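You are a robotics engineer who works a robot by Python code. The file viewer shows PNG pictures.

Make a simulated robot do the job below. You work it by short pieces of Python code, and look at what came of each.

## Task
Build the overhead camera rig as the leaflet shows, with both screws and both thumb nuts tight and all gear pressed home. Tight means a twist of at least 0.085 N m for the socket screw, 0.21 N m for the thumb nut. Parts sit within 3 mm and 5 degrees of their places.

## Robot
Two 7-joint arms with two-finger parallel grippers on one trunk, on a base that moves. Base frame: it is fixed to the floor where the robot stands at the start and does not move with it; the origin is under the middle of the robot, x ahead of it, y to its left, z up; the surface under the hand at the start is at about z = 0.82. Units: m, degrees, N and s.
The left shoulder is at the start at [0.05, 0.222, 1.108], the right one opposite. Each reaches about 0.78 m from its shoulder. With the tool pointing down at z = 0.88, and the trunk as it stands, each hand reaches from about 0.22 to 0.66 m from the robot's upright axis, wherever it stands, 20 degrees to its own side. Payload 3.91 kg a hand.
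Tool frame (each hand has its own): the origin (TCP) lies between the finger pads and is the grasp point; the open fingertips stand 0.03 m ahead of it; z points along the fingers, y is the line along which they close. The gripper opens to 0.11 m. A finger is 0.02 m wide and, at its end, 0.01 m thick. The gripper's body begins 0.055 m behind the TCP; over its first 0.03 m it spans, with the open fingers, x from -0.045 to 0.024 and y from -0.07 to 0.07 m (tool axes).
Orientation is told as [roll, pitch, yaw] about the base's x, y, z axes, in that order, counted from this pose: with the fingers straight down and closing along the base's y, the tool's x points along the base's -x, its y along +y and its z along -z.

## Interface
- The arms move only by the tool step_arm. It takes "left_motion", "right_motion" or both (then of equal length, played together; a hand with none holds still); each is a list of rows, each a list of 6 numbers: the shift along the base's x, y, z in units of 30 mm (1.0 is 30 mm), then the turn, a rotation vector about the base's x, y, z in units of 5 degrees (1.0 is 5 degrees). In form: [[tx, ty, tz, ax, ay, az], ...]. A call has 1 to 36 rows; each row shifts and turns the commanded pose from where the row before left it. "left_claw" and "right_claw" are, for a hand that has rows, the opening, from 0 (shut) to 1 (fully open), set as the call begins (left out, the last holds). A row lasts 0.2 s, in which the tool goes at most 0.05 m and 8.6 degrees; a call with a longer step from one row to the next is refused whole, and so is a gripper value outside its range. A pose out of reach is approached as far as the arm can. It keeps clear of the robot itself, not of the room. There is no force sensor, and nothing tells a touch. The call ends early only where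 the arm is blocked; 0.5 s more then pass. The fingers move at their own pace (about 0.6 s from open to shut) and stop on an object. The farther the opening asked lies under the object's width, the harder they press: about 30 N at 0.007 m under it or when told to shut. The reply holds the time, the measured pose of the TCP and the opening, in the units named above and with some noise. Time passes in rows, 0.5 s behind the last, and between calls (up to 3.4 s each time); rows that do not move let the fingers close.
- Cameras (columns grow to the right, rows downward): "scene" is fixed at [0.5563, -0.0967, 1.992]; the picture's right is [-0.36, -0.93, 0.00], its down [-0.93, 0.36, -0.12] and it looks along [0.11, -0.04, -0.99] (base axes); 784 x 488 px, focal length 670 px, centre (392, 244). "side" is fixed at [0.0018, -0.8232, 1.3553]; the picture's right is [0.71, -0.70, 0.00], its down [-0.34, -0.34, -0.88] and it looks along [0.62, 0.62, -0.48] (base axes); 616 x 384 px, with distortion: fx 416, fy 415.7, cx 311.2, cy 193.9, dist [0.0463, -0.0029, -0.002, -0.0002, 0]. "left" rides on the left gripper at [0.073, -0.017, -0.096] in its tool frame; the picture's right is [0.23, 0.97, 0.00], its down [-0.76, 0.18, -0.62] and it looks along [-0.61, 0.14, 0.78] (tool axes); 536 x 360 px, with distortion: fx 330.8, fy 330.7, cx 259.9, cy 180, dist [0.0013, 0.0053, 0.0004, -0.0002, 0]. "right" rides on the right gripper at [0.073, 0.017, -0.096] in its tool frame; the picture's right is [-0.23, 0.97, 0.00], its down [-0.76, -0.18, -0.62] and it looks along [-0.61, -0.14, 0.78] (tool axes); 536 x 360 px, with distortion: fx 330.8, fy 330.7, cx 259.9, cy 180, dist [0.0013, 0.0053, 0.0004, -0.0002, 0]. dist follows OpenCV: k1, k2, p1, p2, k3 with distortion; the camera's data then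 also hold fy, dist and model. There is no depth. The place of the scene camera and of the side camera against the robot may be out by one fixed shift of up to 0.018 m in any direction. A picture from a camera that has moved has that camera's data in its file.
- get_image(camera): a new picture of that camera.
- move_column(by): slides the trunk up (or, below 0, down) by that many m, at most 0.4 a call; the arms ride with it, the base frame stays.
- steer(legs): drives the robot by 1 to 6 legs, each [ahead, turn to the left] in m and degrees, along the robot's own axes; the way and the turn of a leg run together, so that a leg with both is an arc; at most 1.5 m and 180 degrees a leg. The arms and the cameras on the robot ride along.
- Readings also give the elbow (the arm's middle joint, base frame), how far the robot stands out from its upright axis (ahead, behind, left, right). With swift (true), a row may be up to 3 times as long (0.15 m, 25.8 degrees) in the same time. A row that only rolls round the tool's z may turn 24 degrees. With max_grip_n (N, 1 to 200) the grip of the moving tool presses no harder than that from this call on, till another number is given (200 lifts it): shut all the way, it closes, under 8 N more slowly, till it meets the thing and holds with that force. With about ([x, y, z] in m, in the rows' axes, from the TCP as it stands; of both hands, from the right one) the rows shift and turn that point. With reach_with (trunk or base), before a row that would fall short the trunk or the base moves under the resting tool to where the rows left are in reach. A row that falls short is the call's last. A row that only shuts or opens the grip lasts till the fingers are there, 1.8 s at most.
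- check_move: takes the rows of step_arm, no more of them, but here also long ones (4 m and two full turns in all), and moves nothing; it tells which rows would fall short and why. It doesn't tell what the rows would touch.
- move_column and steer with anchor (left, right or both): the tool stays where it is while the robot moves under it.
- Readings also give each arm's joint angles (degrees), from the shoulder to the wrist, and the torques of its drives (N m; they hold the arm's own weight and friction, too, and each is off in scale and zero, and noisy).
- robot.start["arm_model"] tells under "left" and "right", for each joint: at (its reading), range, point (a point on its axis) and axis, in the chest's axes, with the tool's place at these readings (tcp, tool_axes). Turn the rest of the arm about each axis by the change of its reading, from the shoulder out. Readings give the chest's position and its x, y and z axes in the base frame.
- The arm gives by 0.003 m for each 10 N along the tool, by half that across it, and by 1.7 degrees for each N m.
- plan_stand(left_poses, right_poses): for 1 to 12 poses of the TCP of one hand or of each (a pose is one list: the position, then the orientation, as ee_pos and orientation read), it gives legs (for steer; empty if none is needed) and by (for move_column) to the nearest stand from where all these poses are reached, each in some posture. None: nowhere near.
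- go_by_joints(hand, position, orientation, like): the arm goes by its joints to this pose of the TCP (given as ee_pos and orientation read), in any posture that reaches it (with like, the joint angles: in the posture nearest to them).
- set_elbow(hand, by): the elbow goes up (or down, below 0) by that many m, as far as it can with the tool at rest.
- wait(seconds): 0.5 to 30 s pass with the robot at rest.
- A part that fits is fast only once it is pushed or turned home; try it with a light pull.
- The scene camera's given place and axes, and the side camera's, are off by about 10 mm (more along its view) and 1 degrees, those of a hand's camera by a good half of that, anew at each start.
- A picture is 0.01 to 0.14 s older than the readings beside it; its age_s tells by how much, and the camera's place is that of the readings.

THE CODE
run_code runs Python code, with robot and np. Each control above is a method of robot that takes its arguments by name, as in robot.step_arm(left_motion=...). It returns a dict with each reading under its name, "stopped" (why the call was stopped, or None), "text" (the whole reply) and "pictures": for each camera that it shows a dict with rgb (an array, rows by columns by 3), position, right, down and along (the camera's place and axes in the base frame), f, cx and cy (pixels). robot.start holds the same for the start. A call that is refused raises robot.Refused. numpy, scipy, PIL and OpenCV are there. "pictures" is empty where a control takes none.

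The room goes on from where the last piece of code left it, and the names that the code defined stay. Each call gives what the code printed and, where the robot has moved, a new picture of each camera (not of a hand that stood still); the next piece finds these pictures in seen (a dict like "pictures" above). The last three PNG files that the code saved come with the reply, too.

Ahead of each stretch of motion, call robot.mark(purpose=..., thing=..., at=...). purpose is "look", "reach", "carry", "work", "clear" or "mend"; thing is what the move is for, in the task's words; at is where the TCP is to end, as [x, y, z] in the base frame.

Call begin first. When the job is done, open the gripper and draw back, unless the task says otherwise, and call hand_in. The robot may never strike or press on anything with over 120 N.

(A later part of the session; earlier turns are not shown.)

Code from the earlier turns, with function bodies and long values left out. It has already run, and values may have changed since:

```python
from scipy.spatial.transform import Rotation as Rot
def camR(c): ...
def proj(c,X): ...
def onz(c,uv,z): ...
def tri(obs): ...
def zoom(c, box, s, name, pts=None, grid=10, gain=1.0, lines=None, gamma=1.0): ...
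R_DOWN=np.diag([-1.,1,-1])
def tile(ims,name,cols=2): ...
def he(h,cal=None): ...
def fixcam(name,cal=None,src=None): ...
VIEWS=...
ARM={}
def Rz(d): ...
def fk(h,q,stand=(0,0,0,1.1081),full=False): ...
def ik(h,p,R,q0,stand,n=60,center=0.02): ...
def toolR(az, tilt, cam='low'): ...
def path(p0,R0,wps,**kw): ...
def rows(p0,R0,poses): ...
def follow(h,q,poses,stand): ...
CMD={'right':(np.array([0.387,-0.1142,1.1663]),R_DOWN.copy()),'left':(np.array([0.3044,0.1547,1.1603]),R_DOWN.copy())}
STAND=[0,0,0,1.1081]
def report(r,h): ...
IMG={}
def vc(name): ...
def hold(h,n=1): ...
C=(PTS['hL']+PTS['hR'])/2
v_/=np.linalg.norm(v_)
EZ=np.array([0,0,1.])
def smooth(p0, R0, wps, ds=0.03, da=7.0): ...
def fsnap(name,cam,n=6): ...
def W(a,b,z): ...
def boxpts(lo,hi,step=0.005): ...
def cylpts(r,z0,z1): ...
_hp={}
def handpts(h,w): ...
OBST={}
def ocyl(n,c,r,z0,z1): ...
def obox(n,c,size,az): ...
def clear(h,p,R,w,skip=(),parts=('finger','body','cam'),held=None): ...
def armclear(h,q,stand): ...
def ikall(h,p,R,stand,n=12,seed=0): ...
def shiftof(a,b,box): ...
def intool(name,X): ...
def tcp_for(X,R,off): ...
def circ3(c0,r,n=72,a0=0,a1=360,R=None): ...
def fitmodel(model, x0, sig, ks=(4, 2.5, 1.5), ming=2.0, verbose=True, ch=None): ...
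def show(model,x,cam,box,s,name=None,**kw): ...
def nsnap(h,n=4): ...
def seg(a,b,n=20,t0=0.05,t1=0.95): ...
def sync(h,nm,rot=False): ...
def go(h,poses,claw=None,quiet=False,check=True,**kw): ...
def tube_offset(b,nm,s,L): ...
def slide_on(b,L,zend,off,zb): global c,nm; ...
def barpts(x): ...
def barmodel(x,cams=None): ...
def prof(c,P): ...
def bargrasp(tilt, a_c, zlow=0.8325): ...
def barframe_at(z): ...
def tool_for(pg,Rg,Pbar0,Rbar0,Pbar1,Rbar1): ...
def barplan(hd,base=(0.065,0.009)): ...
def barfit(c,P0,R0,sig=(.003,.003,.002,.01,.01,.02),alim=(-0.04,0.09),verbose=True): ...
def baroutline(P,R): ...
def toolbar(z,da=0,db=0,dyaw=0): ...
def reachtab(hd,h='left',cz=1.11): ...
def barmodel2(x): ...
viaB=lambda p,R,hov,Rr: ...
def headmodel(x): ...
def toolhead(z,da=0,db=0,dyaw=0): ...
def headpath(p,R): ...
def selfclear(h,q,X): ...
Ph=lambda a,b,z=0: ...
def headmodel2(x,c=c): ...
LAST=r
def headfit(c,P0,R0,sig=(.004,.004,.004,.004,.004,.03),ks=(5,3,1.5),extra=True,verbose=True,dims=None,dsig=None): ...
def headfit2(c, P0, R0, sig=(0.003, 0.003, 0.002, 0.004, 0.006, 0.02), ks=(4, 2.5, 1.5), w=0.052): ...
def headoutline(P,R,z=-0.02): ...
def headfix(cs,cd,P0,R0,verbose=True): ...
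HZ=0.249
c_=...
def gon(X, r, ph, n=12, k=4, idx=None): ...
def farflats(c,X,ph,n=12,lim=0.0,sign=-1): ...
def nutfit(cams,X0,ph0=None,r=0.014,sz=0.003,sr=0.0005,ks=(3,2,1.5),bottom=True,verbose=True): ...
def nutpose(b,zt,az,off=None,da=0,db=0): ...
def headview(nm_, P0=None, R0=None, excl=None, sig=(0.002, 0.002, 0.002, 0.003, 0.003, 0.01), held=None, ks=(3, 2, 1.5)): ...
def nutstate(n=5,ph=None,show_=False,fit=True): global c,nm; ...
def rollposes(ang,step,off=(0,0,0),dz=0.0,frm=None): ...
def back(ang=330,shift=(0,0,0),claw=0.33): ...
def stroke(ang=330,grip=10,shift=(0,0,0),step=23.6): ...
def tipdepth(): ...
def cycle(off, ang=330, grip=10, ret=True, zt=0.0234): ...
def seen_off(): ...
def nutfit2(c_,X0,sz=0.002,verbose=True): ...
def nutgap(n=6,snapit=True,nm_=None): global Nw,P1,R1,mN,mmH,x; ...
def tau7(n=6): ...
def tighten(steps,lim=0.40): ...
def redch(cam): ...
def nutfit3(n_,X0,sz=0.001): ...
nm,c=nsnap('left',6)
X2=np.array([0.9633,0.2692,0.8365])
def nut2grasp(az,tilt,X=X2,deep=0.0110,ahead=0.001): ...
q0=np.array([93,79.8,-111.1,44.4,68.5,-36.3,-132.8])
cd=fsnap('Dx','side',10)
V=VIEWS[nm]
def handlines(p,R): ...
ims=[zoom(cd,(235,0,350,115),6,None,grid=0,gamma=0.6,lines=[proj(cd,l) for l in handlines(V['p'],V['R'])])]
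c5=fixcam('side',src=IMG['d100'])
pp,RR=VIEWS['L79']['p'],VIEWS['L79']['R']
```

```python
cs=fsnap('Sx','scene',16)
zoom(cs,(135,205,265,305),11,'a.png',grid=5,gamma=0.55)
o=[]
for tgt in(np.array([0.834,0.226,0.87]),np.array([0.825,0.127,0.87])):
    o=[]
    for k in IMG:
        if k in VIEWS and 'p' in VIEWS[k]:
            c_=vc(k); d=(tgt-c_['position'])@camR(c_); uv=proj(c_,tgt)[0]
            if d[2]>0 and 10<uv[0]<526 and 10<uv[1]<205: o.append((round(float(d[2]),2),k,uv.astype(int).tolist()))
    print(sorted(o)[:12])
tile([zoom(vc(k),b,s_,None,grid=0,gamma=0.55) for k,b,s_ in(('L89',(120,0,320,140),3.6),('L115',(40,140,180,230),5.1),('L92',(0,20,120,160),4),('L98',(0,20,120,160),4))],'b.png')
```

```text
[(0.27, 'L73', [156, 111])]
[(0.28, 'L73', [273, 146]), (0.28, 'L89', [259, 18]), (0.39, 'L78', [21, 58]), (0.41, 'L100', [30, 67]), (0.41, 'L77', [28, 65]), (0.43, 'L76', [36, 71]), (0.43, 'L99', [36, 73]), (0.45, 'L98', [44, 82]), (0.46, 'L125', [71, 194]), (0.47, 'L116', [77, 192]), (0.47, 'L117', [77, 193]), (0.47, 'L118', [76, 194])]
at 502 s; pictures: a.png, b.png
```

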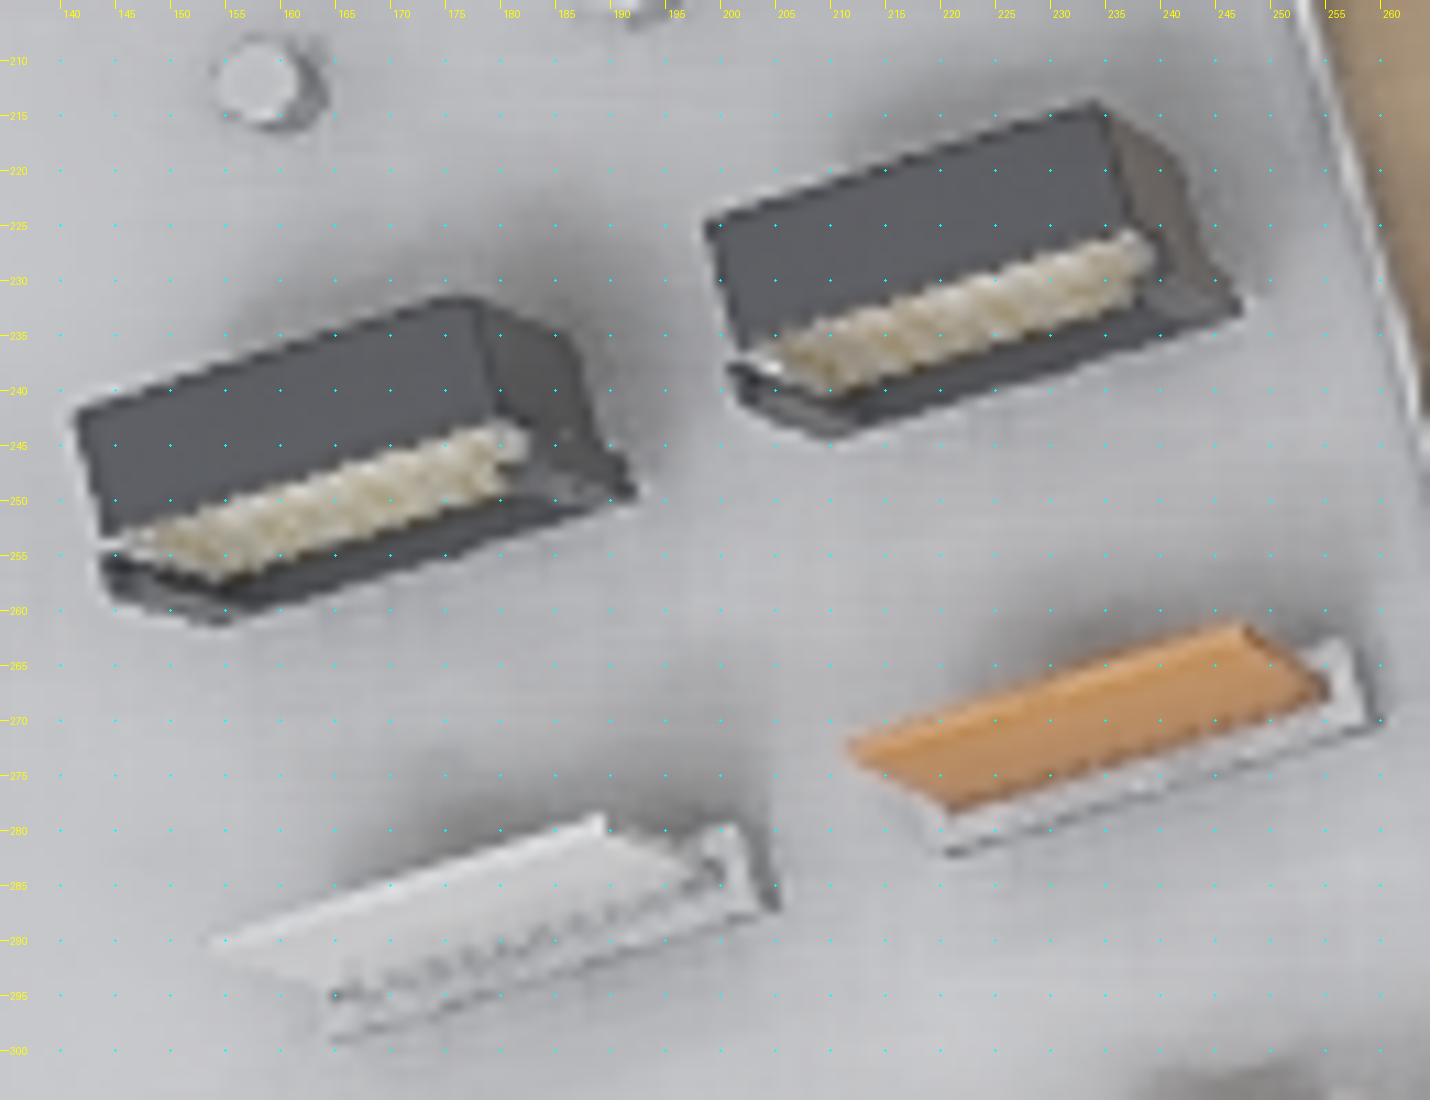

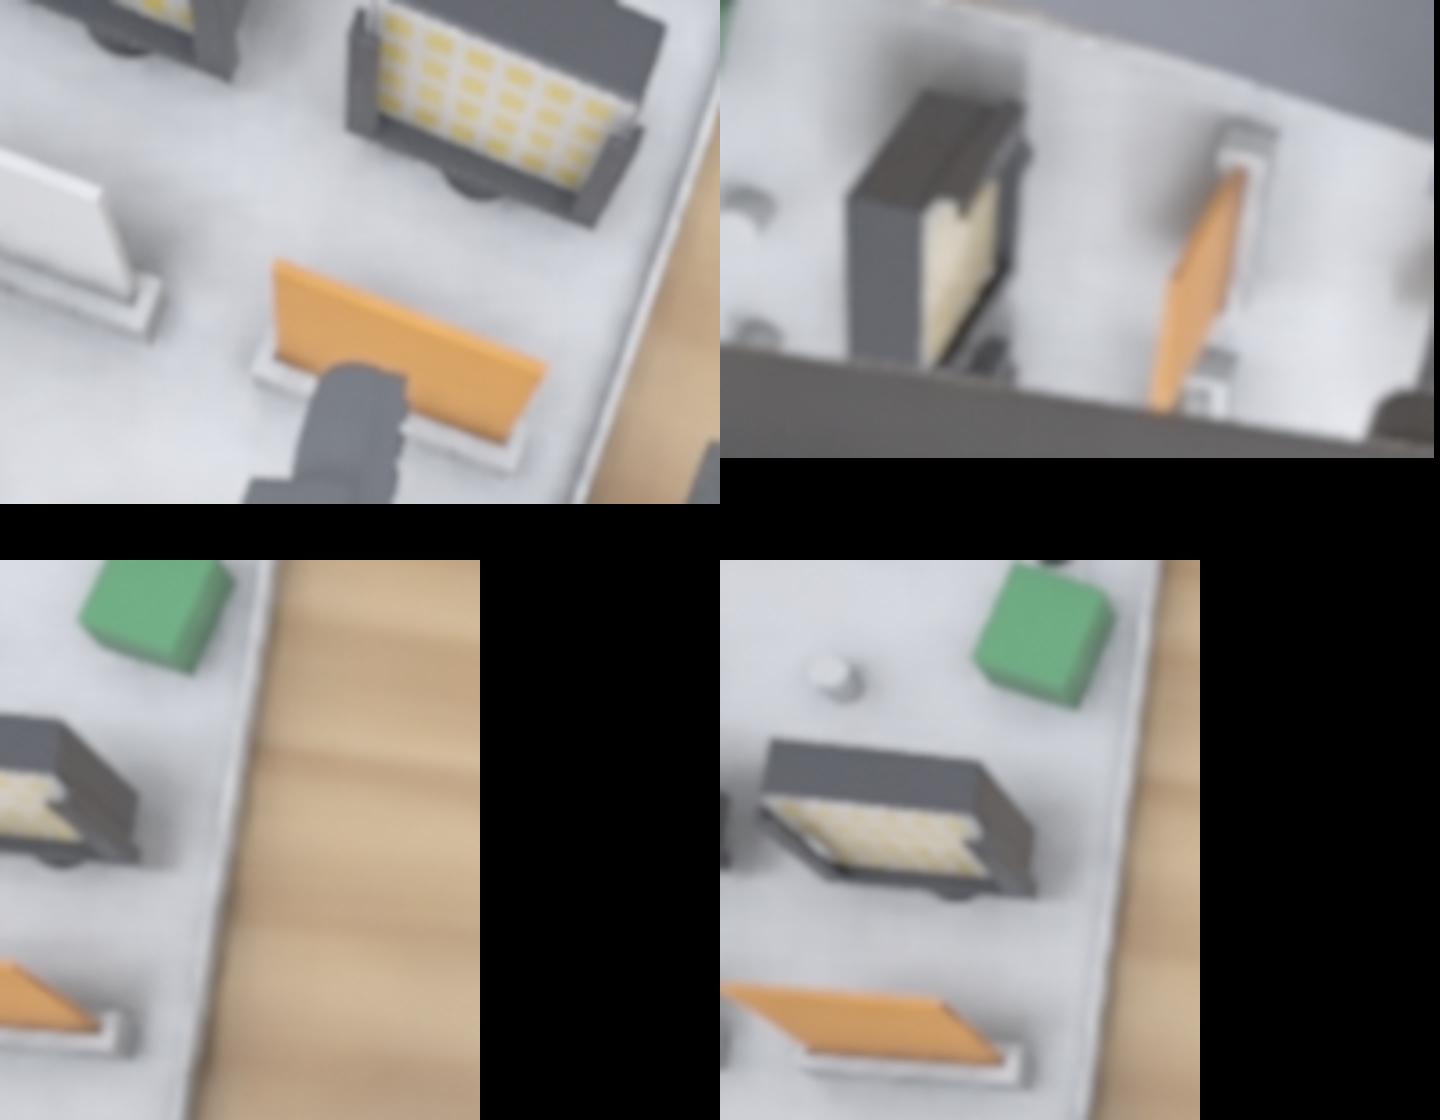

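```python
c73=vc('L73')
zoom(c73,(90,50,350,200),5.5,'a.png',grid=10,gamma=0.55)
for uv in((141.2,242),(177.3,231.3),(143.7,253.4),(180,242.7),(198.5,224.6),(234.3,213.6),(201.3,236),(237.3,225.2)): print(uv,onz(cs,uv,0.893))
```

```text
(141.2, 242) [0.849  0.2556 0.893 ]
(177.3, 231.3) [0.8436 0.1932 0.893 ]
(143.7, 253.4) [0.8293 0.258  0.893 ]
(180, 242.7) [0.8237 0.1954 0.893 ]
(198.5, 224.6) [0.8411 0.1562 0.893 ]
(234.3, 213.6) [0.8363 0.0939 0.893 ]
(201.3, 236) [0.8211 0.1583 0.893 ]
(237.3, 225.2) [0.8159 0.0959 0.893 ]
at 502 s; pictures: a.png
```

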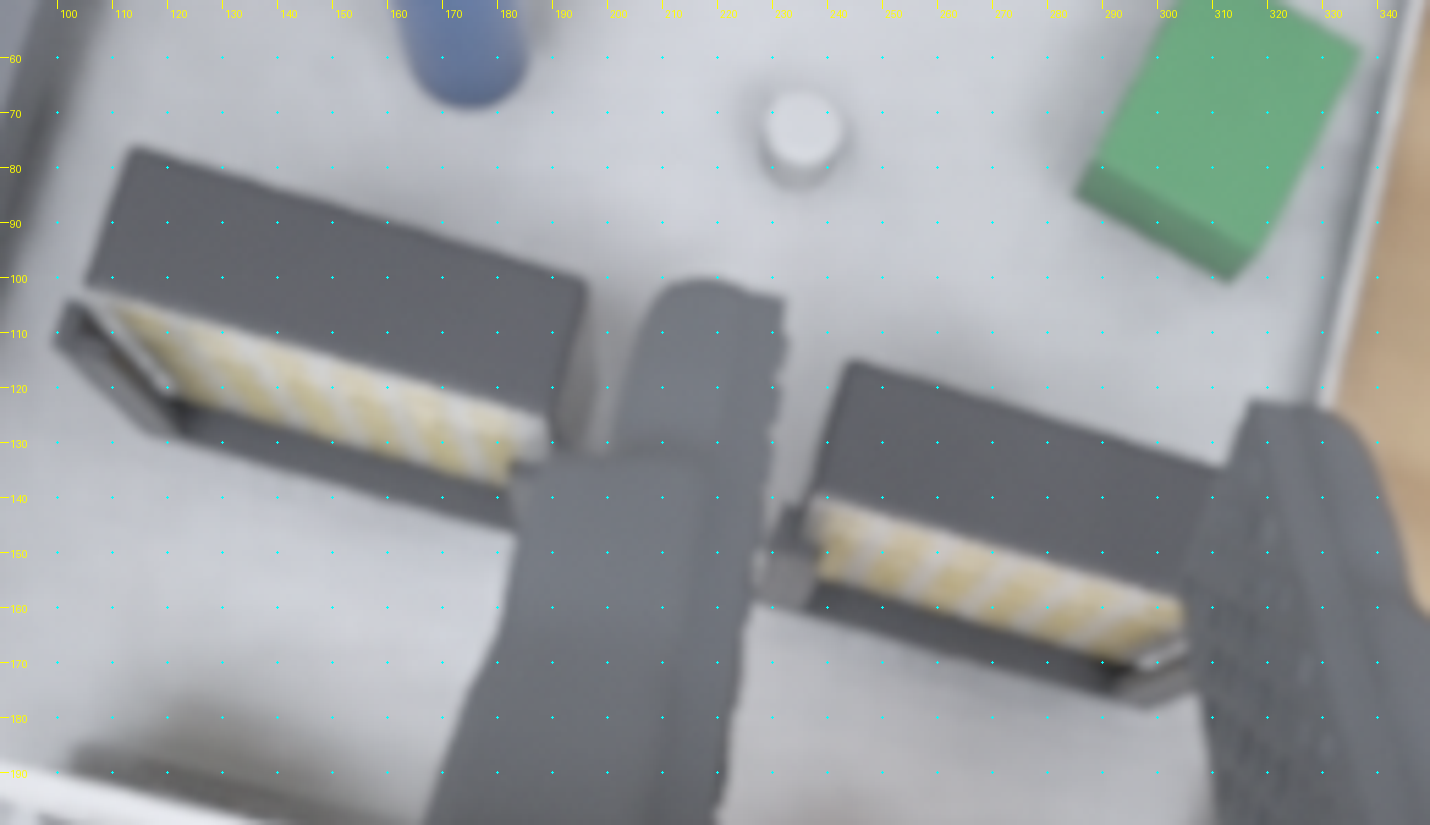

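```python
def rectmodel(cams,sides):
    def m(x):
        P=barpts(np.r_[x[:4],0]); a,b=x[4:6]; E={'back':seg(P(a,-b),P(a,b),25),'front':seg(P(-a,-b),P(-a,b),25),'left':seg(P(-a,b),P(a,b),10),'right':seg(P(-a,-b),P(a,-b),10)}
        return [(c_,E[k],0) for c_,ks in zip(cams,sides) for k in ks]
    return m
print(tri([(cs,(141.2,242)),(c73,(113.2,75.7))]),tri([(cs,(143.7,253.4)),(c73,(104.6,101.5))]),tri([(cs,(198.5,224.6)),(c73,(243.5,114.5))]))
mL=rectmodel([cs,c73],[('back','front','left'),('back','front','left','right')]); xL=fitmodel(mL,[0.8365,0.2255,0.893,np.radians(-4.8),0.01,0.031],[.003,.003,.004,.02,.001,.001]); print(xL,np.degrees(xL[3]))
mR=rectmodel([cs,c73,vc('L98'),vc('L89')],[('back','front','left'),('back','front','left'),('back','front','left'),('front','right')]); xR=fitmodel(mR,[0.8287,0.126,0.893,np.radians(-4.8),0.01,0.031],[.003,.003,.004,.02,.001,.001]); print(xR,np.degrees(xR[3]))
for k,x_ in(('lamp1',xL),('lamp2',xR)): obox(k,np.array(x_[:3])+Rz(np.degrees(x_[3]))@[-0.005,0,-0.035],(0.030,0.066,0.07),np.degrees(x_[3]))
def handpts(h,w):
    key=(h,round(w,3),'v2')
    if key not in _hp:
        s=1 if h=='right' else -1; F=[]
        for sg in(1,-1):
            a=boxpts([-.01,w/2,0.005],[.01,w/2+.01,.03],0.004); b=boxpts([-.0105,w/2,-0.045],[.0105,w/2+.017,.008],0.005); c_=boxpts([-.013,w/2,-0.056],[.013,w/2+.022,-.043],0.006)
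            F+=[x*[1,sg,1] for x in(a,b,c_)]
        pe,Re=he(h); cam=pe+boxpts([-.019,-.019,-.036],[.019,.019,.004],0.008)@Re.T
        br=np.array([np.array([0.08,0.018*s,-0.118])*t+np.array([0.02,0,-0.135])*(1-t)+o for t in np.linspace(0,1,8) for o in([0,.008,0],[0,-.008,0],[0,0,.008],[0,0,-.03])])
        _hp[key]=dict(finger=np.vstack(F),body=np.vstack([boxpts([-.025,-.066,-.103],[.025,.066,-.055],0.006),boxpts([-.045,-.02,-.103],[-.024,.02,-.055],0.004),cylpts(0.036,-0.16,-0.10),cylpts(0.048,-0.23,-0.16)]),cam=np.vstack([cam,br]))
    return _hp[key]
p,R=CMD['left']
for tilt in(36,40,43):
    o=[]
    for az in(0,7,15):
        pg,Rg=nut2grasp(az,tilt); cl=clear('left',pg,Rg,0.038,skip=('nut2','trayL','table'))
        ps=smooth(p,R,[(p+EZ*0.04,R),(np.array([0.70,0.05,1.10]),toolR(az,25,'up')),(pg+EZ*0.06,Rg),(pg,Rg)],ds=0.04)
        r=robot.check_move(left_motion=rows(p,R,ps)); o.append((az,round(cl[0]*1000,1),r['text'][:160]))
    print(tilt); [print('   ',k) for k in o]
print(np.degrees(np.arctan2(R[1,0],R[0,0])),LAST['left_joint angles'])
```

```text
(array([0.8526, 0.2605, 0.8791]), [array([-0.2,  0.2]), array([0.7, 0. ])]) (array([0.8373, 0.2696, 0.8583]), [array([-0.2,  0.4]), array([ 0.7, -0.5])]) (array([0.8421, 0.1575, 0.8869]), [array([0.2, 0.3]), array([-0. , -0.7])])
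fit n 129 / 130 inl 123 med 0.14 sd [0.68 0.52 2.26 3.18 0.1  0.31]
[ 0.8413  0.2302  0.8727 -0.0798  0.0111  0.034 ] -4.572776696623523
fit n 209 / 215 inl 183 med 0.24 sd [0.16 0.1  0.35 3.24 0.06 0.11]
[ 0.8284  0.1267  0.8889 -0.082   0.0103  0.0323] -4.6981229754811835
36
    (0, 26.7, 'left hand would fall short: row 17, 18, 19, 21 (row 17: joint 7 at its end (1 is at the shoulder); short by 0.021 m and 1.0 degrees; no clear posture reaches th')
    (7, 26.8, 'left hand would fall short: row 18, 19, 20, 21 (row 18: joint 1, 7 at its end (1 is at the shoulder); short by 0.016 m and 0.0 degrees; no clear posture reaches')
    (15, 25.1, 'left hand would fall short: row 18, 19, 20, 21 (row 18: joint 1 at its end (1 is at the shoulder); short by 0.008 m and 0.0 degrees; no clear posture reaches th')
40
    (0, 19.4, 'left hand would fall short: row 17, 18, 19, 21 (row 17: joint 7 at its end (1 is at the shoulder); short by 0.007 m and 0.0 degrees; the last pose is in reach w')
    (7, 19.4, 'left hand would fall short: row 20, 21 (row 20: joint 7 at its end (1 is at the shoulder); short by 0.02 m and 0.0 degrees; the last pose is in reach with the t')
    (15, 17.9, 'left hand would fall short: row 21 (row 21: the arm is stretched; short by 0.012 m and 0.0 degrees; the last pose is in reach with the trunk moved by -0.05 m; w')
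43
    (0, 13.7, 'left hand would fall short: row 18, 19, 21 (row 18: joint 1, 7 at its end (1 is at the shoulder); short by 0.018 m and 1.0 degrees; another posture of the arm r')
    (7, 13.7, 'every row is in reach')
    (15, 12.3, 'every row is in reach')
-4.236895995867449 [-49.3, 134.7, 60.7, 73.8, 115.8, -98.8, -110.2]
at 502 s; pictures: scene, side
```

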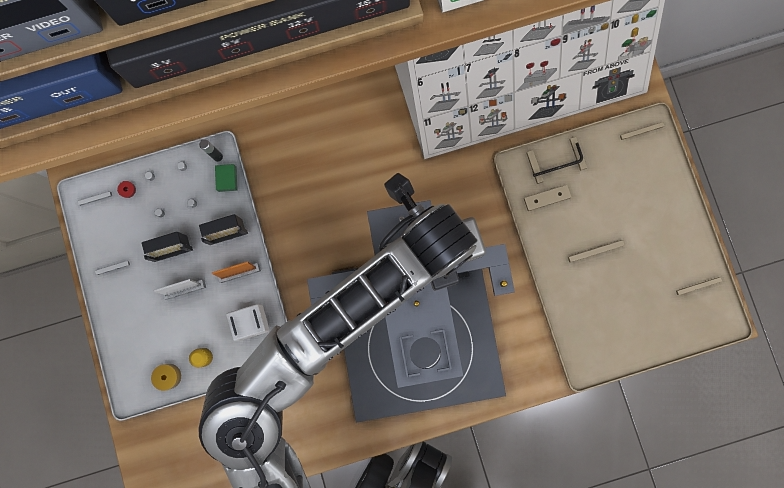

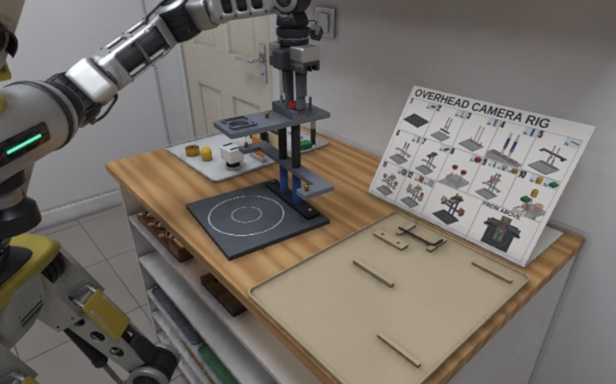

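```python
xL=fitmodel(mL,[0.8375,0.2268,0.889,np.radians(-4.7),0.0103,0.0323],[.003,.003,.0001,.02,.001,.001]); print(xL,np.degrees(xL[3]))
obox('lamp1',np.array(xL[:3])+Rz(np.degrees(xL[3]))@[-0.005,0,-0.035],(0.031,0.066,0.07),np.degrees(xL[3]))
p,R=CMD['left']
for tilt in(41,42,43):
    o=[]
    for az in(4,7.3):
        pg,Rg=nut2grasp(az,tilt); cl=clear('left',pg,Rg,0.038,skip=('nut2','trayL','table'))
        ps=smooth(p,R,[(p+EZ*0.04,R),(np.array([0.70,0.05,1.10]),toolR(az,25,'up')),(pg+EZ*0.06,Rg),(pg,Rg)],ds=0.04)
        r=robot.check_move(left_motion=rows(p,R,ps)); print(tilt,az,cl,r['text'][:120])
print(robot.plan_stand(left_poses=[[*map(float,nut2grasp(7,30)[0]),*map(float,Rot.from_matrix(nut2grasp(7,30)[1]@R_DOWN.T).as_euler('xyz',degrees=True))]])['text'][:300])
```

```text
fit n 129 / 130 inl 84 med 0.21 sd [0.07 0.1  0.1  3.48 0.06 0.1 ]
[ 0.8363  0.2266  0.889  -0.0801  0.0105  0.032 ] -4.587621151386283
41 4 (0.0106, 'body', 'lamp1') left hand would fall short: row 19, 20, 21 (row 19: joint 1, 7 at its end (1 is at the shoulder); short by 0.025 m and 1
41 7.3 (0.0105, 'body', 'lamp1') left hand would fall short: row 21 (row 21: joint 7 at its end (1 is at the shoulder); short by 0.025 m and 0.0 degrees;
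42 4 (0.0084, 'body', 'lamp1') left hand would fall short: row 19, 20, 21 (row 19: joint 1, 7 at its end (1 is at the shoulder); short by 0.021 m and 1
42 7.3 (0.0082, 'body', 'lamp1') left hand would fall short: row 21 (row 21: joint 7 at its end (1 is at the shoulder); short by 0.013 m and 0.0 degrees;
43 4 (0.0062, 'body', 'lamp1') left hand would fall short: row 19, 20, 21 (row 19: joint 1, 7 at its end (1 is at the shoulder); short by 0.011 m and 1
43 7.3 (0.006, 'body', 'lamp1') every row is in reach
legs: [[0.0, -45.0], [-0.2121, 0.0], [0.0, 30.0]]
by: -0.1
at 502 s; pictures: scene, side
```

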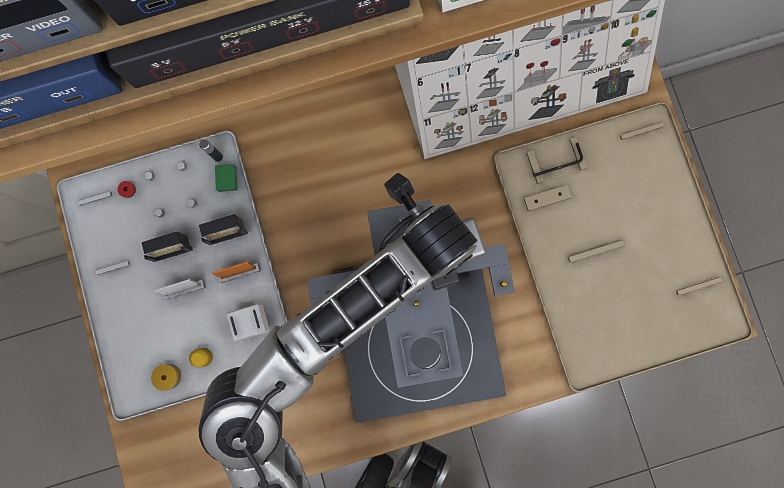

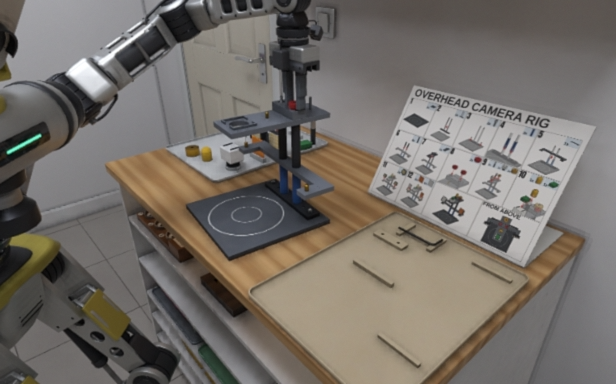

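```python
AZ2,T2=12,43
pg,Rg=nut2grasp(AZ2,T2,deep=0.0105); p,R=CMD['left']
pre=pg+EZ*0.045-Rg[:,2]*0.004
ps=smooth(p,R,[(p+EZ*0.03,R),(p+EZ*0.035+v_*0.09,toolR(0,8,'up')),(np.array([0.74,0.10,1.07]),toolR(AZ2,30,'up')),(pre+[-0.03,-0.01,0.04],Rg),(pre,Rg)],ds=0.04)
print(len(ps),[clear('left',pp,RR,0.040)[0] for pp,RR in ps],clear('left',pg,Rg,0.038,skip=('nut2','trayL','table')))
print(robot.check_move(left_motion=rows(p,R,ps+[(pg,Rg)]))['text'][:200])
Q,E=follow('left',np.array(LAST['left_joint angles']),ps,STAND); print(E.max(),np.round(Q[-1]),min(armclear('left',q,STAND) for q in Q))
```

```text
19 [0.0206, 0.022, 0.0231, 0.0239, 0.0446, 0.0698, 0.079, 0.0879, 0.0981, 0.108, 0.1184, 0.1164, 0.1043, 0.089, 0.0744, 0.0689, 0.0738, 0.0523, 0.0341] (0.0061, 'body', 'lamp1')
every row is in reach
0.00017154294565623746 [  52.   78.  -53.   34.   70.  -44. -156.] (0.1044, 'fore', 'white')
at 502 s; pictures: scene, side
```

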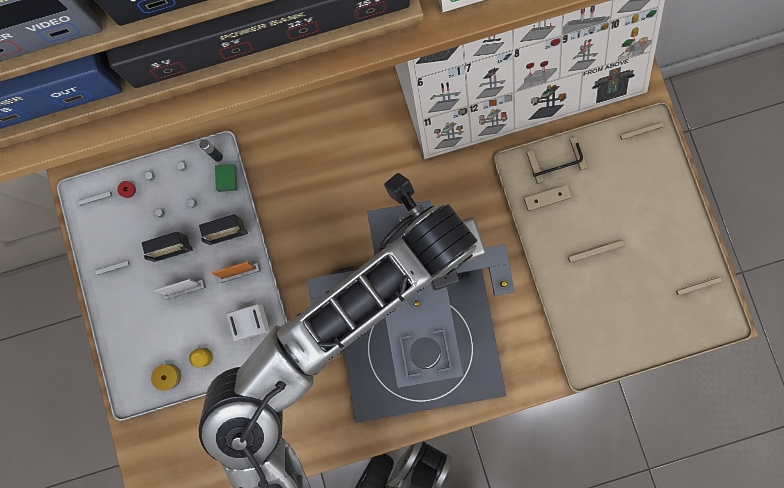

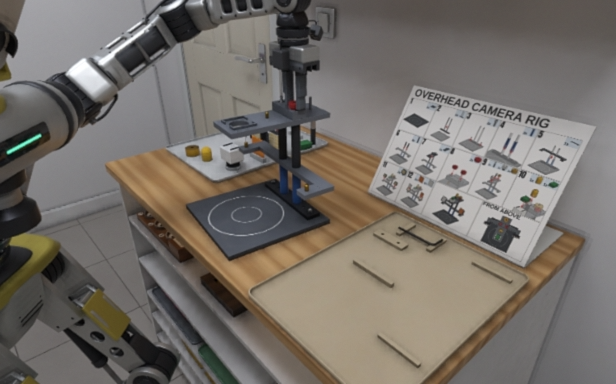

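```python
robot.mark(purpose='clear',thing='thumb nut',at=[float(v) for v in p+EZ*0.03])
go('left',hold('left'),claw=0.36,quiet=True)
robot.mark(purpose='reach',thing='thumb nut',at=[float(v) for v in pg])
go('left',ps)
nm,c=nsnap('left',6); sync('left',nm,rot=True)
x,m=nutfit([c],X2,r=0.0145,sz=0.0007,sr=0.0001,bottom=False)
uv=proj(c,x[:3])[0]; show(m,x,c,(uv[0]-60,uv[1]-55,uv[0]+60,uv[1]+55),8,'a.png',grid=0,gamma=0.7)
```

```text
t=507.4 left cmd [0.9488 0.2661 0.9027] meas-cmd [0.2 0.6 2. ] [-0.1  -0.23 -0.04] fk-cmd [0.  0.7 2.9] [-0.13 -0.29 -0.02] open 0.0398
   q [ -65.2  110.1    3.3   34.2  140.1  -25.2 -164.6] tau [6.62, 6.04, 2.08, -6.36, -0.1, 0.61, -0.07] chest z 1.111 stopped: None
L131 cam-cmd [-0.2  1.5  2.6] [-0.17 -0.3  -0.  ]
nut [0.964  0.2694 0.8366] r 14.52 ph 7.5 hole 4.23 h 12.00 8.8
at 507 s; pictures: scene, left, side, a.png
```

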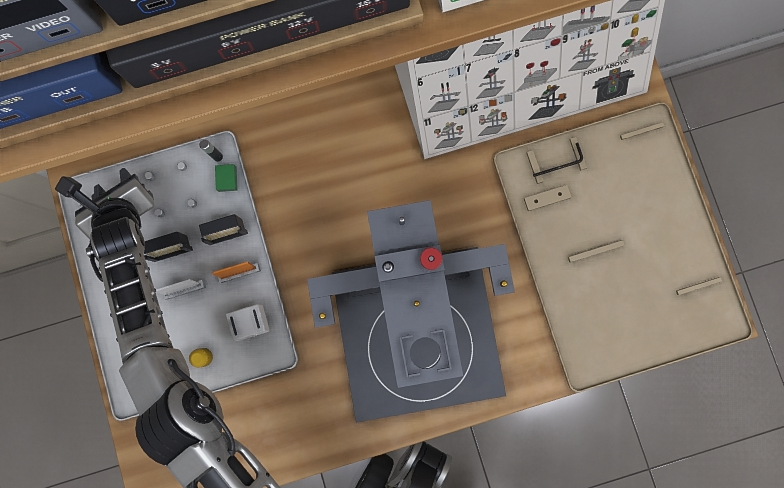

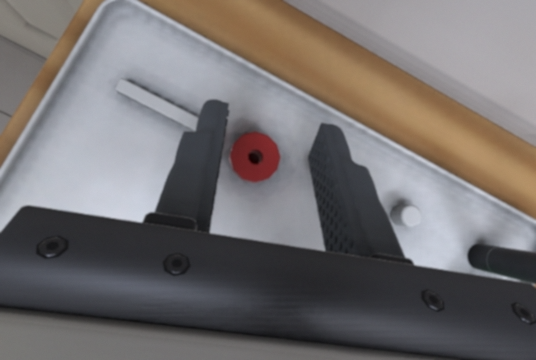

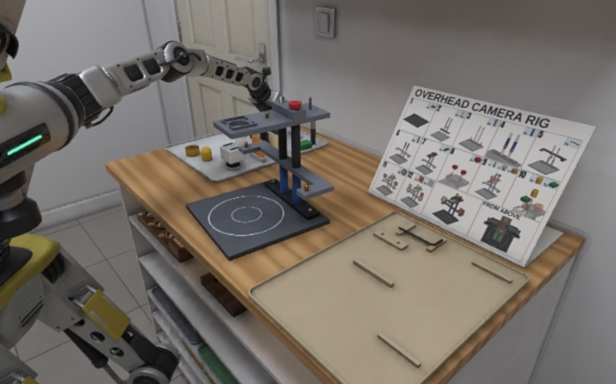

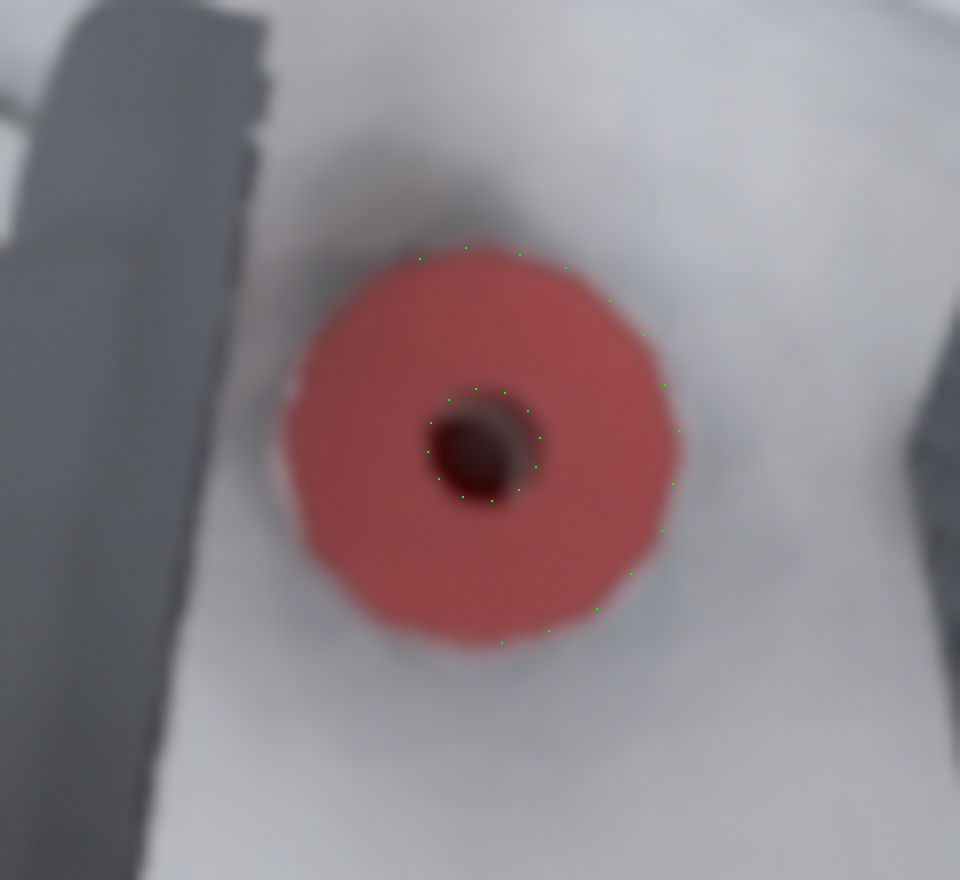

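```python
cs0=fixcam('scene',src=IMG['s100']); c97=vc('L97')
e1=onz(cs0,(110.3,191.5),0.831); e2=onz(cs0,(111,194.5),0.831); e3=onz(cs0,(77.5,201),0.831); print(e1,e2,e3)
obox('rest',(e1+e2)/2*0.5+(e3+[-0.003,0,0])*0.5-EZ*0.003,(0.009,np.linalg.norm(e3-e1),0.009),-4.6)
X2=x[:3].copy(); pg,Rg=nut2grasp(10,T2,X2,deep=0.0105)
print(clear('left',pg,Rg,0.0365,skip=('nut2','trayL','table','lamp1')),clear('left',pg,Rg,0.0365,skip=('nut2','trayL','table')))
ps=path(*CMD['left'],[(pg+EZ*0.012,Rg,dict(ds=0.012)),(pg,Rg,dict(ds=0.005))])
print(robot.check_move(left_motion=rows(*CMD['left'],ps))['text'][:300])
pg2,Rg2=nut2grasp(12,T2,X2,deep=0.0105)
print(robot.check_move(left_motion=rows(*CMD['left'],path(*CMD['left'],[(pg2+EZ*0.012,Rg2,dict(ds=0.012)),(pg2,Rg2,dict(ds=0.005))])))['text'][:300])
```

```text
[0.9719 0.2973 0.831 ] [0.9663 0.2979 0.831 ] [0.9774 0.3575 0.831 ]
(-0.0007, 'finger', 'rest') (-0.0007, 'finger', 'rest')
left hand would fall short: row 1, 2, 3, 4, 6 (row 1: joint 1 at its end (1 is at the shoulder); short by 0.008 m and 0.0 degrees; another posture of the arm reaches the last pose; with reach_with the robot looks for a place from which the rows are in reach)
left hand would fall short: row 1, 2, 3, 4, 6 (row 1: joint 1 at its end (1 is at the shoulder); short by 0.008 m and 0.0 degrees; another posture of the arm reaches the last pose; with reach_with the robot looks for a place from which the rows are in reach)
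at 507 s; pictures: scene, side
```

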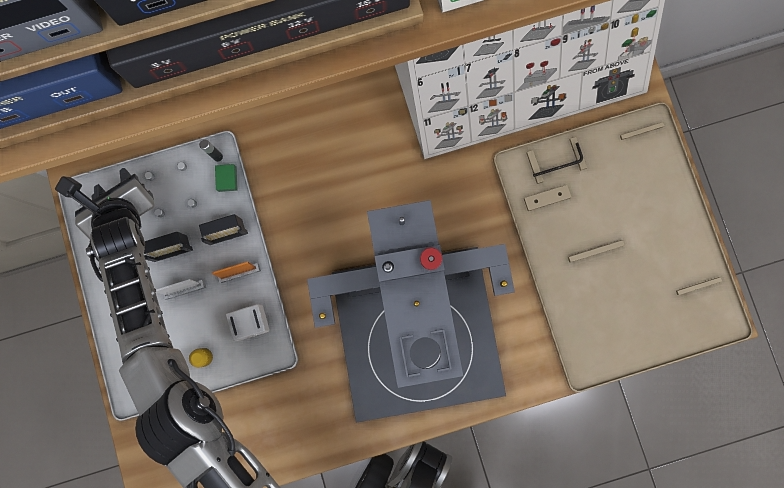

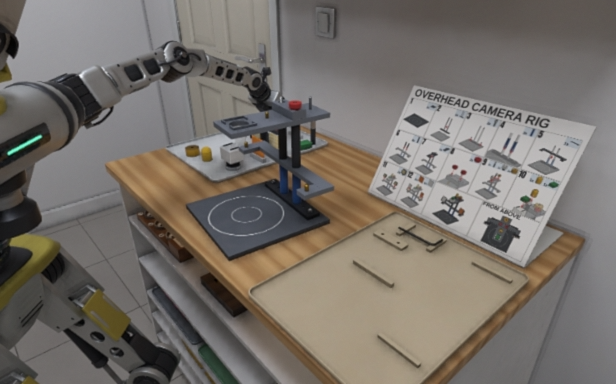

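```python
def jac(h,q):
    p,R,pts,axs=fk(h,q,STAND,True); return np.array([np.r_[np.cross(a,p-o),a] for a,o in zip(axs,pts)]).T
def selfmotion(h,q,sgn,n=40,step=6):
    p,R=fk(h,q,STAND); out=[]; prev=None
    for i in range(n):
        nv=np.linalg.svd(jac(h,q))[2][-1]
        if prev is None: nv*=np.sign(nv[0])*sgn
        elif nv@prev<0: nv=-nv
        prev=nv; q,e=ik(h,p,R,q+nv/np.abs(nv).max()*step,STAND,n=20,center=0.0)
        out.append((q.copy(),fk(h,q,STAND,True)[2][3],e))
    return out
STAND[3]=LAST['chest position'][2]
q=np.array(LAST['left_joint angles']); print(q,fk('left',q,STAND,True)[2][3],LAST['left_elbow'] if 'left_elbow' in LAST else [k for k in LAST])
for q_,e_,er in selfmotion('left',q,1,36)[::2]: print(np.round(q_).astype(int),np.round(e_,3),round(er,4))
```

```text
[ -65.2  110.1    3.3   34.2  140.1  -25.2 -164.6] [0.5498 0.2073 1.1363] [0.5514, 0.2068, 1.1346]
[ -65  111   -1   34  146  -24 -167] [0.551 0.203 1.139] 0.0001
[ -65  113   -7   35  156  -23 -171] [0.553 0.196 1.142] 0.0004
[ -65  113   -7   35  156  -23 -171] [0.553 0.196 1.142] 0.0004
[ -65  113   -7   35  156  -23 -171] [0.553 0.196 1.142] 0.0004
[ -65  113   -7   35  156  -23 -171] [0.553 0.196 1.142] 0.0004
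[ -65  113   -7   35  156  -23 -171] [0.553 0.196 1.142] 0.0004
[ -65  113   -7   35  156  -23 -171] [0.553 0.196 1.142] 0.0004
[ -65  113   -7   35  156  -23 -171] [0.553 0.196 1.142] 0.0004
[ -65  113   -7   35  156  -23 -171] [0.553 0.196 1.142] 0.0004
[ -65  113   -7   35  156  -23 -171] [0.553 0.196 1.142] 0.0004
[ -65  113   -7   35  156  -23 -171] [0.553 0.196 1.142] 0.0004
[ -65  113   -7   35  156  -23 -171] [0.553 0.196 1.142] 0.0004
[ -65  113   -7   35  156  -23 -171] [0.553 0.196 1.142] 0.0004
[ -65  113   -7   35  156  -23 -171] [0.553 0.196 1.142] 0.0004
[ -65  113   -7   35  156  -23 -171] [0.553 0.196 1.142] 0.0004
[ -65  113   -7   35  156  -23 -171] [0.553 0.196 1.142] 0.0004
[ -65  113   -7   35  156  -23 -171] [0.553 0.196 1.142] 0.0004
[ -65  113   -7   35  156  -23 -171] [0.553 0.196 1.142] 0.0004
at 507 s; pictures: none, as the robot has not moved
```

```python
def selfmotion(h,q,d0,n=40,step=6):
    p,R=fk(h,q,STAND); out=[]; prev=np.array(d0,float)
    for i in range(n):
        nv=np.linalg.svd(jac(h,q))[2][-1]
        if nv@prev<0: nv=-nv
        prev=nv; q,e=ik(h,p,R,q+nv/np.abs(nv).max()*step,STAND,n=20,center=0.0)
        out.append((q.copy(),fk(h,q,STAND,True)[2][3],e))
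    return out
for q_,e_,er in selfmotion('left',q,[0,0,1,0,-1,0,0],50)[::3]: print(np.round(q_).astype(int),np.round(e_,3),round(er,4))
print(); print(np.round(ARM['left']['rng'].T)); print(np.round(fk('left',q,STAND,True)[2],3),np.round(fk('left',q,STAND,True)[3],2))
for q_ in ikall('left',*CMD['left'],STAND,n=24): print(np.round(q_).astype(int),np.round(fk('left',q_,STAND,True)[2][3],3))
```

```text
[ -65  110    4   34  138  -25 -164] [0.549 0.209 1.136] 0.0002
[ -65  110    4   34  138  -25 -164] [0.549 0.209 1.136] 0.0002
[ -65  110    4   34  138  -25 -164] [0.549 0.209 1.136] 0.0002
[ -65  110    4   34  138  -25 -164] [0.549 0.209 1.136] 0.0002
[ -65  110    4   34  138  -25 -164] [0.549 0.209 1.136] 0.0002
[ -65  110    4   34  138  -25 -164] [0.549 0.209 1.136] 0.0002
[ -65  110    4   34  138  -25 -164] [0.549 0.209 1.136] 0.0002
[ -65  110    4   34  138  -25 -164] [0.549 0.209 1.136] 0.0002
[ -65  110    4   34  138  -25 -164] [0.549 0.209 1.136] 0.0002
[ -65  110    4   34  138  -25 -164] [0.549 0.209 1.136] 0.0002
[ -65  110    4   34  138  -25 -164] [0.549 0.209 1.136] 0.0002
[ -65  110    4   34  138  -25 -164] [0.549 0.209 1.136] 0.0002
[ -65  110    4   34  138  -25 -164] [0.549 0.209 1.136] 0.0002
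[ -65  110    4   34  138  -25 -164] [0.549 0.209 1.136] 0.0002
[ -65  110    4   34  138  -25 -164] [0.549 0.209 1.136] 0.0002
[ -65  110    4   34  138  -25 -164] [0.549 0.209 1.136] 0.0002
[ -65  110    4   34  138  -25 -164] [0.549 0.209 1.136] 0.0002

[[ -66.  -23. -147.    2. -164. -115. -172.]
 [ 170.  147.  147.  144.  164.  115.  172.]]
[[0.219 0.07  1.111]
 [0.269 0.11  1.111]
 [0.351 0.142 1.124]
 [0.55  0.207 1.136]
 [0.641 0.225 1.118]
 [0.821 0.24  1.044]
 [0.858 0.248 1.004]] [[-0.78 -0.63  0.  ]
 [ 0.26 -0.33 -0.91]
 [-0.93 -0.35 -0.14]
 [-0.26  0.86 -0.45]
 [-0.92 -0.08  0.38]
 [ 0.01 -0.98 -0.18]
 [-0.67 -0.14  0.73]]
[  70   80  -82   34   81  -39 -155] [0.536 0.241 1.089]
[  39   75  -24   34 -124   48   21] [0.533 0.238 1.055]
[ 83  47 103  34 -74 -42 151] [0.566 0.112 1.084]
[ -65  109    6   35  135  -26 -163] [0.549 0.211 1.135]
[  60   79  -66   34   75  -41 -155] [0.535 0.241 1.081]
[  61   80  -68   34   76  -41 -155] [0.535 0.241 1.082]
[ -65  109    6   35  135  -26 -163] [0.549 0.211 1.135]
[ -65  109    6   35  135  -26 -163] [0.549 0.211 1.135]
[-65 111   1  34 -37  25  14] [0.55  0.205 1.138]
[ 91  49 115  34  88  36 -30] [0.567 0.118 1.105]
[-65 111   1  34 -36  25  14] [0.55  0.205 1.138]
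[-65 111   1  34 -37  25  14] [0.55  0.205 1.138]
[ -65  109    6   35  135  -26 -163] [0.549 0.211 1.135]
[ 80  47  99  34 111  44 -28] [0.565 0.112 1.077]
[ 75  47  90  34 122  47 -25] [0.563 0.113 1.061]
[  39   75  -24   34 -124   48   21] [0.533 0.238 1.055]
[ -65  109    6   35  135  -26 -163] [0.549 0.211 1.135]
[-65 111   1  34 -37  25  14] [0.55  0.205 1.138]
[ 75  47  91  34 121  47 -25] [0.563 0.113 1.062]
[ 91  49 116  34  88  36 -30] [0.567 0.119 1.105]
at 507 s; pictures: none, as the robot has not moved
```

```python
pg,Rg=nut2grasp(10.5,T2,X2,deep=0.0098,ahead=0.0); pg=pg+Rg[:,1]*0.001
print(Rg[:,1],clear('left',pg,Rg,0.0335,skip=('nut2','trayL','table','lamp1')),clear('left',pg,Rg,0.0335,skip=('nut2','trayL','table','rest')))
p,R=CMD['left']; top=np.r_[pg[:2],p[2]]
ps=path(p,R,[(top,Rg)],nmin=2); r=robot.check_move(left_motion=rows(p,R,ps)); print(r['text'][:200],top-p,p[2]-pg[2])
assert r['text'].startswith('every')
go('left',ps,claw=0.305)
def column(by,**kw):
    global LAST
    z0=LAST['chest position'][2]; r=robot.move_column(by=float(by),**kw); LAST=r; dz=r['chest position'][2]-z0; STAND[3]=r['chest position'][2]
    for h in('left','right'):
        if kw.get('anchor') not in(h,'both'): CMD[h]=(CMD[h][0]+EZ*by,CMD[h][1])
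    print('column',dz,r['stopped']); report(r,'left'); return r
nm,c=nsnap('left',4); hz=VIEWS[nm]['p'][2]-pg[2]; print(hz,VIEWS[nm]['p']-pg)
column(-(hz-0.012))
nm,c=nsnap('left',6); print(VIEWS[nm]['p']-pg)
x,m=nutfit([c],X2,r=0.0145,sz=0.0007,sr=0.0001,bottom=False); print(intool(nm,x[:3]),Rg.T@(X2-pg))
```

```text
[ 0.1822 -0.9833  0.    ] (0.002, 'finger', 'rest') (0.0066, 'body', 'lamp1')
every row is in reach [ 0.0025 -0.001   0.    ] 0.049647915176463164
t=508.3 left cmd [0.9513 0.266  0.9052] meas-cmd [-3.3 -1.2 -0.2] [-0.16 -0.34  0.49] fk-cmd [-2.4 -0.  -0.5] [-0.12 -0.15  0.47] open 0.0335
   q [ -66.4  111.     0.6   33.7  147.9  -24.4 -169.6] tau [6.92, 6.13, 1.78, -6.43, -0.08, 0.62, -0.06] chest z 1.1134 stopped: None
L132 cam-cmd [-2.8  1.  -0.2] [-0.2  -0.35  0.55]
0.0493676291619457 [-0.0028 -0.0001  0.0494]
column -0.03820000000000001 None
t=509.4 left cmd [0.9513 0.266  0.8678] meas-cmd [-2.5 -1.3 -0.4] [-0.16 -0.34  0.49] fk-cmd [-2.1 -0.4  1. ] [-0.27 -0.31  0.5 ] open 0.0335
   q [ -65.5  111.5   -1.6   34.   150.2  -24.1 -170.4] tau [6.45, 5.56, 1.9, -6.17, -0.1, 0.81, -0.05] chest z 1.0752 stopped: None
L133 cam-cmd [-3.   1.2 -0.2] [-0.22 -0.33  0.57]
[-0.0025 -0.0003  0.0124]
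nut [0.9638 0.2687 0.8368] r 14.55 ph 6.9 hole 4.39 h 12.00 10.6
[-0.0102 -0.0002  0.0332] [-0.0033 -0.001   0.0228]
at 509 s; pictures: scene, right, left, side
```

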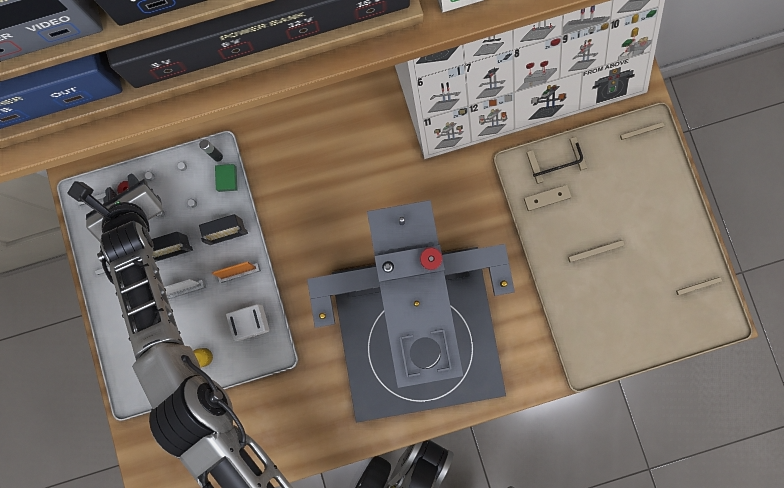

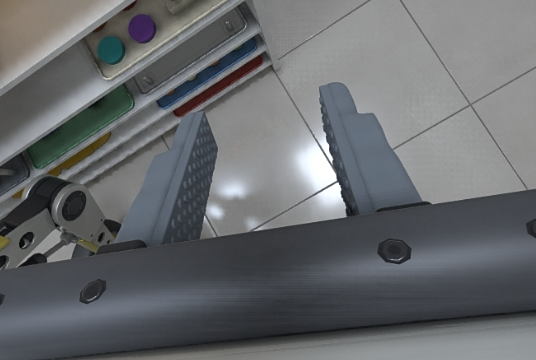

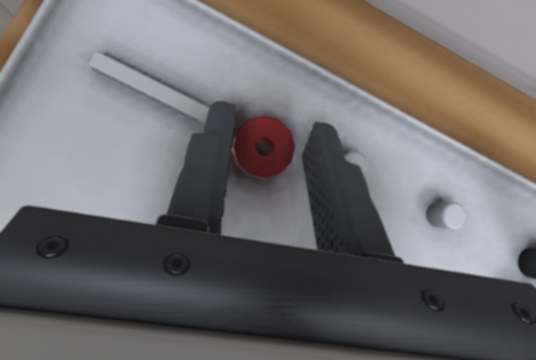

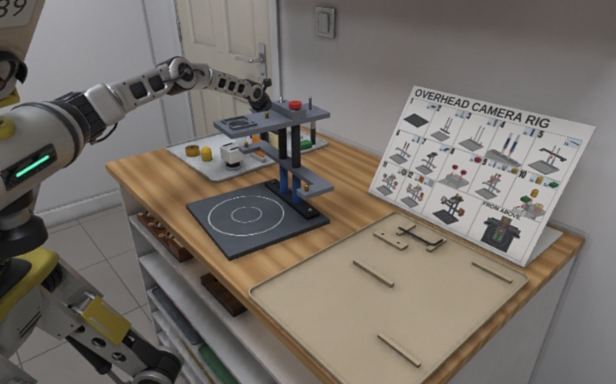

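```python
V=VIEWS[nm]; pf=V['p']-EZ*0.0122
print(clear('left',pf,V['R'],0.0335,skip=('nut2','trayL','table','lamp1')),clear('left',pf,V['R'],0.0335,skip=('nut2','trayL','table','rest')))
column(-0.0122)
nm,c=nsnap('left',6); V=VIEWS[nm]
x,m=nutfit([c],x[:3],r=0.0145,sz=0.0007,sr=0.0001,bottom=False); print(intool(nm,x[:3]),V['p']+V['R']@[-.01,0,.03]-x[:3])
go('left',hold('left'),claw=0,max_grip_n=15); assert 0.026<LAST['left_opening']<0.031
nm,c=nsnap('left',6); V=VIEWS[nm]
x,m=nutfit([c],x[:3],r=0.0145,sz=0.0007,sr=0.0001,bottom=False); Nt2=intool(nm,x[:3]); Rn2=V['R'].copy(); print(Nt2); del OBST['nut2']
uv=proj(c,x[:3])[0]; show(m,x,c,(uv[0]-60,uv[1]-55,uv[0]+60,uv[1]+55),8,'a.png',grid=0,gamma=0.7)
```

```text
(0.0031, 'finger', 'rest') (0.0043, 'body', 'lamp1')
column -0.013199999999999878 None
t=510.3 left cmd [0.9513 0.266  0.8556] meas-cmd [-2.9  0.2 -0.2] [-0.16 -0.34  0.49] fk-cmd [-2.8  0.3 -0. ] [-0.18 -0.16  0.47] open 0.0335
   q [ -65.1  111.4   -1.8   34.2  149.8  -24.2 -170.3] tau [6.54, 6.12, 1.85, -6.33, -0.09, 0.81, 0.02] chest z 1.062 stopped: None
L134 cam-cmd [-2.9  0.6 -0.4] [-0.19 -0.28  0.45]
nut [0.9636 0.269  0.837 ] r 14.54 ph 7.6 hole 4.40 h 12.00 9.1
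[-0.0014  0.0003  0.024 ] [-0.0022 -0.0002 -0.0103]
t=510.8 left cmd [0.9513 0.266  0.8556] meas-cmd [-2.9  0.2 -0.3] [-0.16 -0.34  0.49] fk-cmd [-2.8  0.3 -0. ] [-0.18 -0.16  0.47] open 0.0289
   q [ -65.1  111.4   -1.8   34.2  149.8  -24.2 -170.3] tau [7.05, 6.25, 1.88, -6.21, -0.13, 0.74, -0.03] chest z 1.062 stopped: None
L135 cam-cmd [-2.9  0.6 -0.6] [-0.2  -0.27  0.45]
nut [0.9636 0.269  0.8372] r 14.54 ph 7.2 hole 4.41 h 12.00 12.4
[-0.0012  0.0002  0.0238]
at 511 s; pictures: scene, right, left, side, a.png
```

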